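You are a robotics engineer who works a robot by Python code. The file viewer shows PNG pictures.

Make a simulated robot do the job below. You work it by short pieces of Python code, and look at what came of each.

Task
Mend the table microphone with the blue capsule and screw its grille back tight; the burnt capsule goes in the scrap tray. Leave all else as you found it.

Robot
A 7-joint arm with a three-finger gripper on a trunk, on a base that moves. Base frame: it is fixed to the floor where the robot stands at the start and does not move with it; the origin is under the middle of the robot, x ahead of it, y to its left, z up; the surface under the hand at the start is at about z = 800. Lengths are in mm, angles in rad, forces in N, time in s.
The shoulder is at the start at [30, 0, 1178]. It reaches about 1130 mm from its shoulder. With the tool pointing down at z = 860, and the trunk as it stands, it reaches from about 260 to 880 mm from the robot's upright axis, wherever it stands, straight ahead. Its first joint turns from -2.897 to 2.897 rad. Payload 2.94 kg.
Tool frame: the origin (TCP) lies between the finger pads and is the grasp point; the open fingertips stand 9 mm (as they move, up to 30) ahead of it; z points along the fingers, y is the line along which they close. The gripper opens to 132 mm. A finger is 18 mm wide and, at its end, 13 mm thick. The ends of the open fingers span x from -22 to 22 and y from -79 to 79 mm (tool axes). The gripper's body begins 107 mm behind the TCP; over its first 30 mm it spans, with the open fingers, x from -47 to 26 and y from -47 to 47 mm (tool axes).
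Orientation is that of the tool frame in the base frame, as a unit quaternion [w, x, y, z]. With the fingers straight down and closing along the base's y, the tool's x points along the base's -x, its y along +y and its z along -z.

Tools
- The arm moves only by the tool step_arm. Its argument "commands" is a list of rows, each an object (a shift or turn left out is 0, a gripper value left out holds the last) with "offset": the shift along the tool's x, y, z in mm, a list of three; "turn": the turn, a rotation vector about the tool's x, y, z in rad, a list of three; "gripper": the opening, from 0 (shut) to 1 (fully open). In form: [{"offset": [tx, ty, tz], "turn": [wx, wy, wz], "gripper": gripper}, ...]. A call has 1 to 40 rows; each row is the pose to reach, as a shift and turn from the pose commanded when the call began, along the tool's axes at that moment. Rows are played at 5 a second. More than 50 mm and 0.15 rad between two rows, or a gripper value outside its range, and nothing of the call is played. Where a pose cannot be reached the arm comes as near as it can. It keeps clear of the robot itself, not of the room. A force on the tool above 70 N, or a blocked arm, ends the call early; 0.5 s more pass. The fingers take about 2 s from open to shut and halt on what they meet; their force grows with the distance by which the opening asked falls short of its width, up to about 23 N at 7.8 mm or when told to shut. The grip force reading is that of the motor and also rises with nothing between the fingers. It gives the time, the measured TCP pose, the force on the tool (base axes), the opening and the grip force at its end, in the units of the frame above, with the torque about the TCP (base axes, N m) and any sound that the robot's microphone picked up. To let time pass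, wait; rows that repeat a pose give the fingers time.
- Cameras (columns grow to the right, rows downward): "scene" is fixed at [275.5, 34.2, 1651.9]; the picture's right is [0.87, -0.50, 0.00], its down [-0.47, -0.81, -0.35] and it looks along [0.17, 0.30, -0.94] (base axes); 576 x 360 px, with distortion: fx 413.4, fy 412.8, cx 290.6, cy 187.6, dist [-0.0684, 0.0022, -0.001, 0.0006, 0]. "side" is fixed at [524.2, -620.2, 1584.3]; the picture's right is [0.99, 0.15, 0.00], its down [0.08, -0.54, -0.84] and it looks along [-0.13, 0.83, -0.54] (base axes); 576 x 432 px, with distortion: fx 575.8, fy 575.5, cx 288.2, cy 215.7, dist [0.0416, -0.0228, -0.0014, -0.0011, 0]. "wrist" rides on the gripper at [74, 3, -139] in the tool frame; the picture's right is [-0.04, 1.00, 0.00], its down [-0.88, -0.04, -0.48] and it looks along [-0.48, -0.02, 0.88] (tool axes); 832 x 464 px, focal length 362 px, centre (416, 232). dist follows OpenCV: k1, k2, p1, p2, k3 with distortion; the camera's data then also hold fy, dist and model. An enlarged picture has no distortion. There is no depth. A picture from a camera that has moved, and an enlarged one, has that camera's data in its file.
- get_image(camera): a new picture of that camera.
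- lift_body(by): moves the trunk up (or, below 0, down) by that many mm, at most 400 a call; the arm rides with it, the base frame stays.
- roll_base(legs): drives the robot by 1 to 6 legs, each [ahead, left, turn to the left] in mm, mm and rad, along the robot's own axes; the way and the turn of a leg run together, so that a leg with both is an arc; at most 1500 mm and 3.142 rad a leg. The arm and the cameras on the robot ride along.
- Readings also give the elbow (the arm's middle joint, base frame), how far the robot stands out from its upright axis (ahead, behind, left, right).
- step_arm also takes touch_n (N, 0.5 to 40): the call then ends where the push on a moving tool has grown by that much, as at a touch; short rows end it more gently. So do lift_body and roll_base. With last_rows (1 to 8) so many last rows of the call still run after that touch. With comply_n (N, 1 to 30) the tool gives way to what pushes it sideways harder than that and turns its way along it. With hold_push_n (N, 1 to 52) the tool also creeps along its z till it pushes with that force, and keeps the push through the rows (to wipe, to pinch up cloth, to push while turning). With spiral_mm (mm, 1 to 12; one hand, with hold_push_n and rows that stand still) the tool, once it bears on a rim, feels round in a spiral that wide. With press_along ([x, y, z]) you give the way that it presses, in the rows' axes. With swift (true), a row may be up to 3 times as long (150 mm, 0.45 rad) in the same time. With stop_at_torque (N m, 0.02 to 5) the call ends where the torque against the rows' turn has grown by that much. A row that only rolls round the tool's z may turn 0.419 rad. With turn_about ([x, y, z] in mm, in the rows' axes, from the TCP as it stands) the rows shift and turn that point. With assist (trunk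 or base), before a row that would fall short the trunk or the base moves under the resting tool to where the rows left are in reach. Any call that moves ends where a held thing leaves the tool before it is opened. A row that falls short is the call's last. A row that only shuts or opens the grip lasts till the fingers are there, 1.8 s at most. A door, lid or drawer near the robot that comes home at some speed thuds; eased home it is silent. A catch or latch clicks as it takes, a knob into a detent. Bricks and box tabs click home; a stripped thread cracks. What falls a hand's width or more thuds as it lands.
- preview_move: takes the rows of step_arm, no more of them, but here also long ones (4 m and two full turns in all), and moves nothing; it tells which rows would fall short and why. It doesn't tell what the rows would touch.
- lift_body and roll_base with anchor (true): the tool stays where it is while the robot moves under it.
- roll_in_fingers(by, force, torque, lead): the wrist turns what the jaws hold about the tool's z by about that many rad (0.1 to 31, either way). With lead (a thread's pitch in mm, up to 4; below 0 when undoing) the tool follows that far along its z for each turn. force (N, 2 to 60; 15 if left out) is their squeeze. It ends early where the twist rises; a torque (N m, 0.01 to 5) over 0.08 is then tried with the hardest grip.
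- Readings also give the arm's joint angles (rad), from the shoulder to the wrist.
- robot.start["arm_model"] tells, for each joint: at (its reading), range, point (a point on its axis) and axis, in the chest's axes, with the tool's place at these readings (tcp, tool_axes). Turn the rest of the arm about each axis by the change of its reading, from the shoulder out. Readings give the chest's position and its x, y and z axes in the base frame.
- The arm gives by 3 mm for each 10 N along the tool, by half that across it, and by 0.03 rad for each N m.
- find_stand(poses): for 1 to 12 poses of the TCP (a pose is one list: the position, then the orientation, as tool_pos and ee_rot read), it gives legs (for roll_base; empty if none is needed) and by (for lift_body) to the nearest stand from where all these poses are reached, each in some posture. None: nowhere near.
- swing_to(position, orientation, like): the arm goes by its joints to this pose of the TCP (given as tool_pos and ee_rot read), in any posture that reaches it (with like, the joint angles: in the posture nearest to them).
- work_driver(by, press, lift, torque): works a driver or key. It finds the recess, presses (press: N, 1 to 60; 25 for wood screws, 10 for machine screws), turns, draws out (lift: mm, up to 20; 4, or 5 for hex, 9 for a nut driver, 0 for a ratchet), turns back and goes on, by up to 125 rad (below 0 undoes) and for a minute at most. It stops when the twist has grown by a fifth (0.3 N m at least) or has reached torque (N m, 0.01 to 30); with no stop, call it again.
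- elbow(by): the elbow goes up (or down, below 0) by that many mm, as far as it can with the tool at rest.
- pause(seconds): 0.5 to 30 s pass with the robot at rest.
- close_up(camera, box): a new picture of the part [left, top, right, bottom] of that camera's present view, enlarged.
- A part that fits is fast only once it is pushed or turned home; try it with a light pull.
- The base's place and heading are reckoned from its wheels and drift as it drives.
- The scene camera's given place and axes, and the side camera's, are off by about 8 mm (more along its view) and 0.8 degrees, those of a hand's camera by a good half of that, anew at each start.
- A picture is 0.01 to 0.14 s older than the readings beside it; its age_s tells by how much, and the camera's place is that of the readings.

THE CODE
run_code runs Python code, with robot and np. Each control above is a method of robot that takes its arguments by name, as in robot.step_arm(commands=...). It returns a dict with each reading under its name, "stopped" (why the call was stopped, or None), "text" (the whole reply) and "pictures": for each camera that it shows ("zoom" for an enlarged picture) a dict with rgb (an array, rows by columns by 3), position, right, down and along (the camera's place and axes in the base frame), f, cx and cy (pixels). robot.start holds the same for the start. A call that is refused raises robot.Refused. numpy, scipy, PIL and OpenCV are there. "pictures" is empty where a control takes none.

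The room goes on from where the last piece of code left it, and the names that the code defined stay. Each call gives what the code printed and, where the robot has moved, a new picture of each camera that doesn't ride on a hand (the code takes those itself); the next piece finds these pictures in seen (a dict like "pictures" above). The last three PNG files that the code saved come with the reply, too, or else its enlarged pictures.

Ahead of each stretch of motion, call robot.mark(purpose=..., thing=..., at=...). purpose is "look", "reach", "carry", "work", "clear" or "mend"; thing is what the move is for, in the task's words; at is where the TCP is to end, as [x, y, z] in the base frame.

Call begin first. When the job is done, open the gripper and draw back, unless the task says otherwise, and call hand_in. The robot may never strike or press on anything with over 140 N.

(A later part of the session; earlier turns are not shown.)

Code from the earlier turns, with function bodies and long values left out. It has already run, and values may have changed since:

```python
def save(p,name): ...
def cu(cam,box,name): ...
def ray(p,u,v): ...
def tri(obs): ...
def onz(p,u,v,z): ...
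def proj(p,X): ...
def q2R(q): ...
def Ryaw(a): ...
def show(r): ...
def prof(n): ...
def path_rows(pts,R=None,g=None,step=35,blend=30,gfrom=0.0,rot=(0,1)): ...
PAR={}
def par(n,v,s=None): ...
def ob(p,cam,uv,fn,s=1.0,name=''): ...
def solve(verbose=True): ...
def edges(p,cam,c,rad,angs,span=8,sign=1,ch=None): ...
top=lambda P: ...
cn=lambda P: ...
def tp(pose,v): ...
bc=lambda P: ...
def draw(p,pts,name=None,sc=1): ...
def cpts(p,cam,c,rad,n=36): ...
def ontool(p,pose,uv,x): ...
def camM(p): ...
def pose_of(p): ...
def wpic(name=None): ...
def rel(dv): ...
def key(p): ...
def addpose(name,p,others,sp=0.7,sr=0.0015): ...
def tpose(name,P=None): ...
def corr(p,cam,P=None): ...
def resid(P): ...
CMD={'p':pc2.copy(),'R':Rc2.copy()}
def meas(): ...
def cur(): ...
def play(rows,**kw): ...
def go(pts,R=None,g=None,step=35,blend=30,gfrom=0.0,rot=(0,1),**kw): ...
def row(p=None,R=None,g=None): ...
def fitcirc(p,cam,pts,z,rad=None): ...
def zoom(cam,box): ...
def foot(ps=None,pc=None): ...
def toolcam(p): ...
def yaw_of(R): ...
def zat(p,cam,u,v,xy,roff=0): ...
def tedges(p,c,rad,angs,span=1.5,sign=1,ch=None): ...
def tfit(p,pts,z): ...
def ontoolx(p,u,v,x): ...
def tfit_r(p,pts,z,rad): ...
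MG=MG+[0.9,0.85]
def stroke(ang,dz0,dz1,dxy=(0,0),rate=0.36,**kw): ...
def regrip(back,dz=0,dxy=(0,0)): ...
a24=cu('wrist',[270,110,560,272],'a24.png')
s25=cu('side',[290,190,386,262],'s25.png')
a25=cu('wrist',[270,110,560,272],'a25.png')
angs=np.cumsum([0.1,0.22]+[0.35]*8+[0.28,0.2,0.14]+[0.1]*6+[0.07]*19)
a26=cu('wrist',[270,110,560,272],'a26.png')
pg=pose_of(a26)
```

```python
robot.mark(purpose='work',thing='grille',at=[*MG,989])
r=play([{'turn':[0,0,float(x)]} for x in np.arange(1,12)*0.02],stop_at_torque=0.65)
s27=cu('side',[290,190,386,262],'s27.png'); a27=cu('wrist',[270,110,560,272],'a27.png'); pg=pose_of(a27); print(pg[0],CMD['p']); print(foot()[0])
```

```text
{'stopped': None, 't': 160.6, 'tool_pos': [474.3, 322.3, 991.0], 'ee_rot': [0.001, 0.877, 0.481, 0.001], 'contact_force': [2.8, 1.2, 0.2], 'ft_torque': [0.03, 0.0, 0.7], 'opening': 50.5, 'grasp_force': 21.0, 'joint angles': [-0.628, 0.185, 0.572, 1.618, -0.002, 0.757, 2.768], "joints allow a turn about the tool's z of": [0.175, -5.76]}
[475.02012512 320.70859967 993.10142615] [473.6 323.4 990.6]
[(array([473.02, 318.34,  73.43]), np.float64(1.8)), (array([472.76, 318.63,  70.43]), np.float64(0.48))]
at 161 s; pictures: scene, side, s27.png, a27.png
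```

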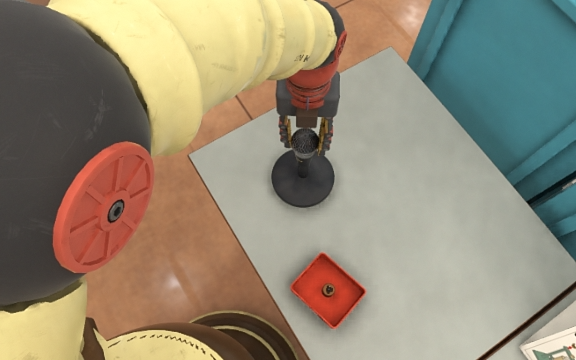

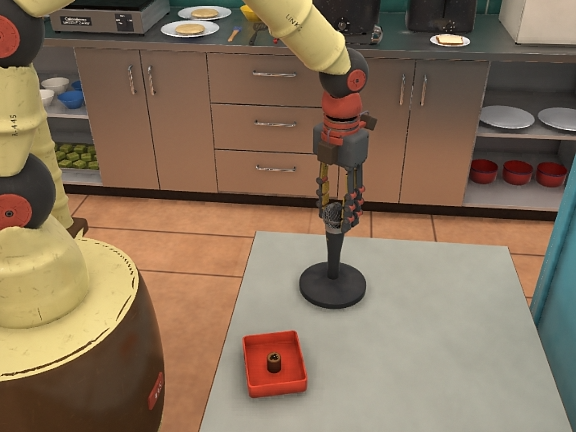

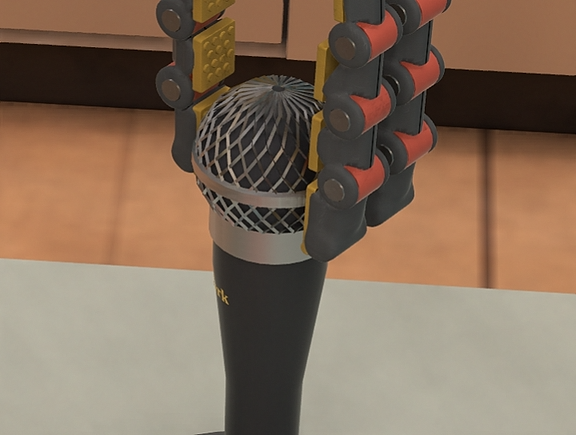

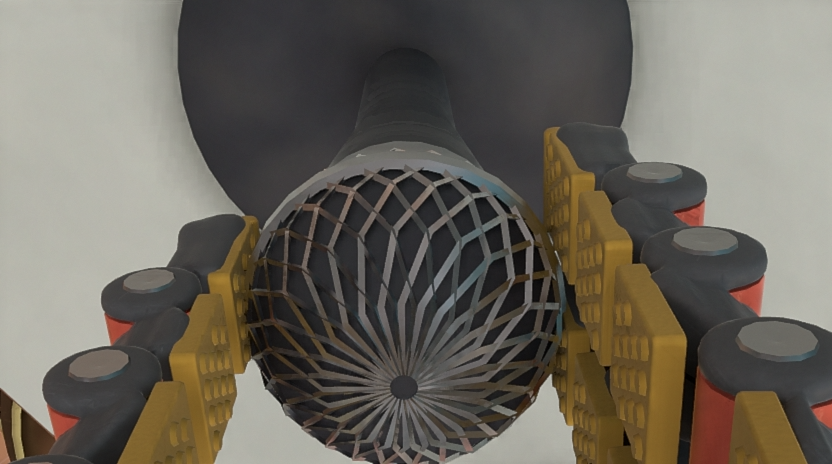

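```python
p0,Rc=cur()
robot.mark(purpose='clear',thing='grille',at=[450,325,1130])
r=play([row(g=72)])
r=go([[p0[0],p0[1],1070],[450,325,1130]],None,g=95,step=24,blend=25)
s28=cu('side',[290,190,386,262],'s28.png'); s29=cu('side',[220,190,420,410],'s29.png'); c9=cu('scene',[250,110,400,335],'c9.png'); print(foot()[0])
o,dd=ray(corr(s28,'side'),279,87); print(o+dd*(319.8-o[1])/dd[1],PAR['ztop'])
```

```text
{'stopped': None, 't': 161.6, 'tool_pos': [474.2, 321.7, 992.5], 'ee_rot': [0.001, 0.881, 0.473, 0.001], 'contact_force': [0.1, 0.5, 0.6], 'mean force': [1.5, 0.08, -0.38], 'ft_torque': [0.0, 0.0, 0.0], 'opening': 71.5, 'grasp_force': 0.1, 'joint angles': [-0.628, 0.187, 0.572, 1.616, -0.002, 0.761, 2.786], "joints allow a turn about the tool's z of": [0.175, -5.76]}
{'stopped': None, 't': 163.5, 'tool_pos': [451.6, 323.3, 1131.5], 'ee_rot': [0.001, 0.881, 0.473, 0.001], 'contact_force': [0.4, 0.5, -0.3], 'ft_torque': [-0.02, 0.02, -0.02], 'opening': 94.1, 'grasp_force': 0.1, 'joint angles': [-0.656, 0.038, 0.45, 1.625, -0.003, 1.025, 2.815], "joints allow a turn about the tool's z of": [0.175, -5.76]}
[(array([473.  , 318.21,  73.42]), np.float64(1.74)), (array([472.75, 318.55,  70.41]), np.float64(0.48))]
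[ 473.1141506   319.8        1001.58445826] [1001.66398107]
at 164 s; pictures: scene, side, s28.png, s29.png, c9.png
```

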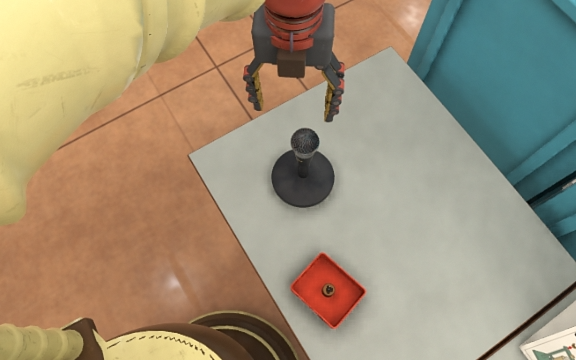

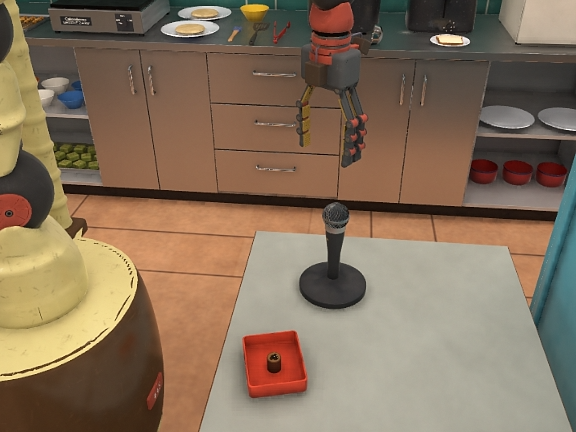

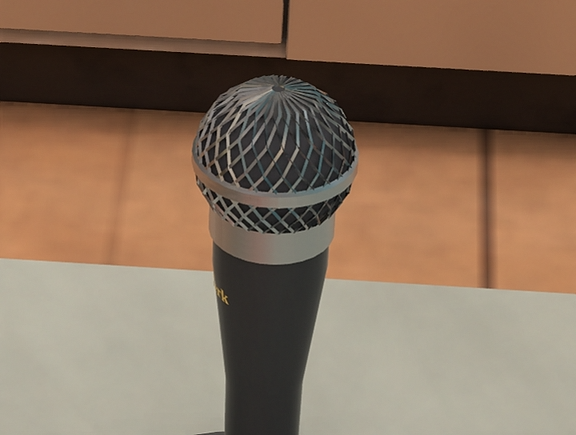

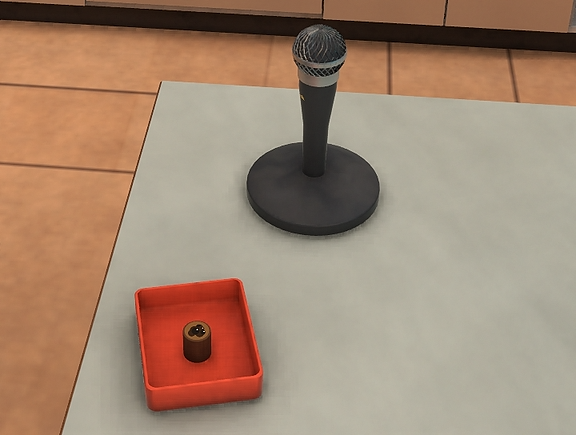

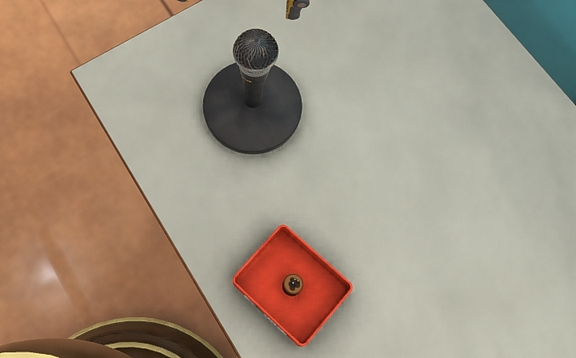

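Request:
hand_in()

```text
Handed in.
```

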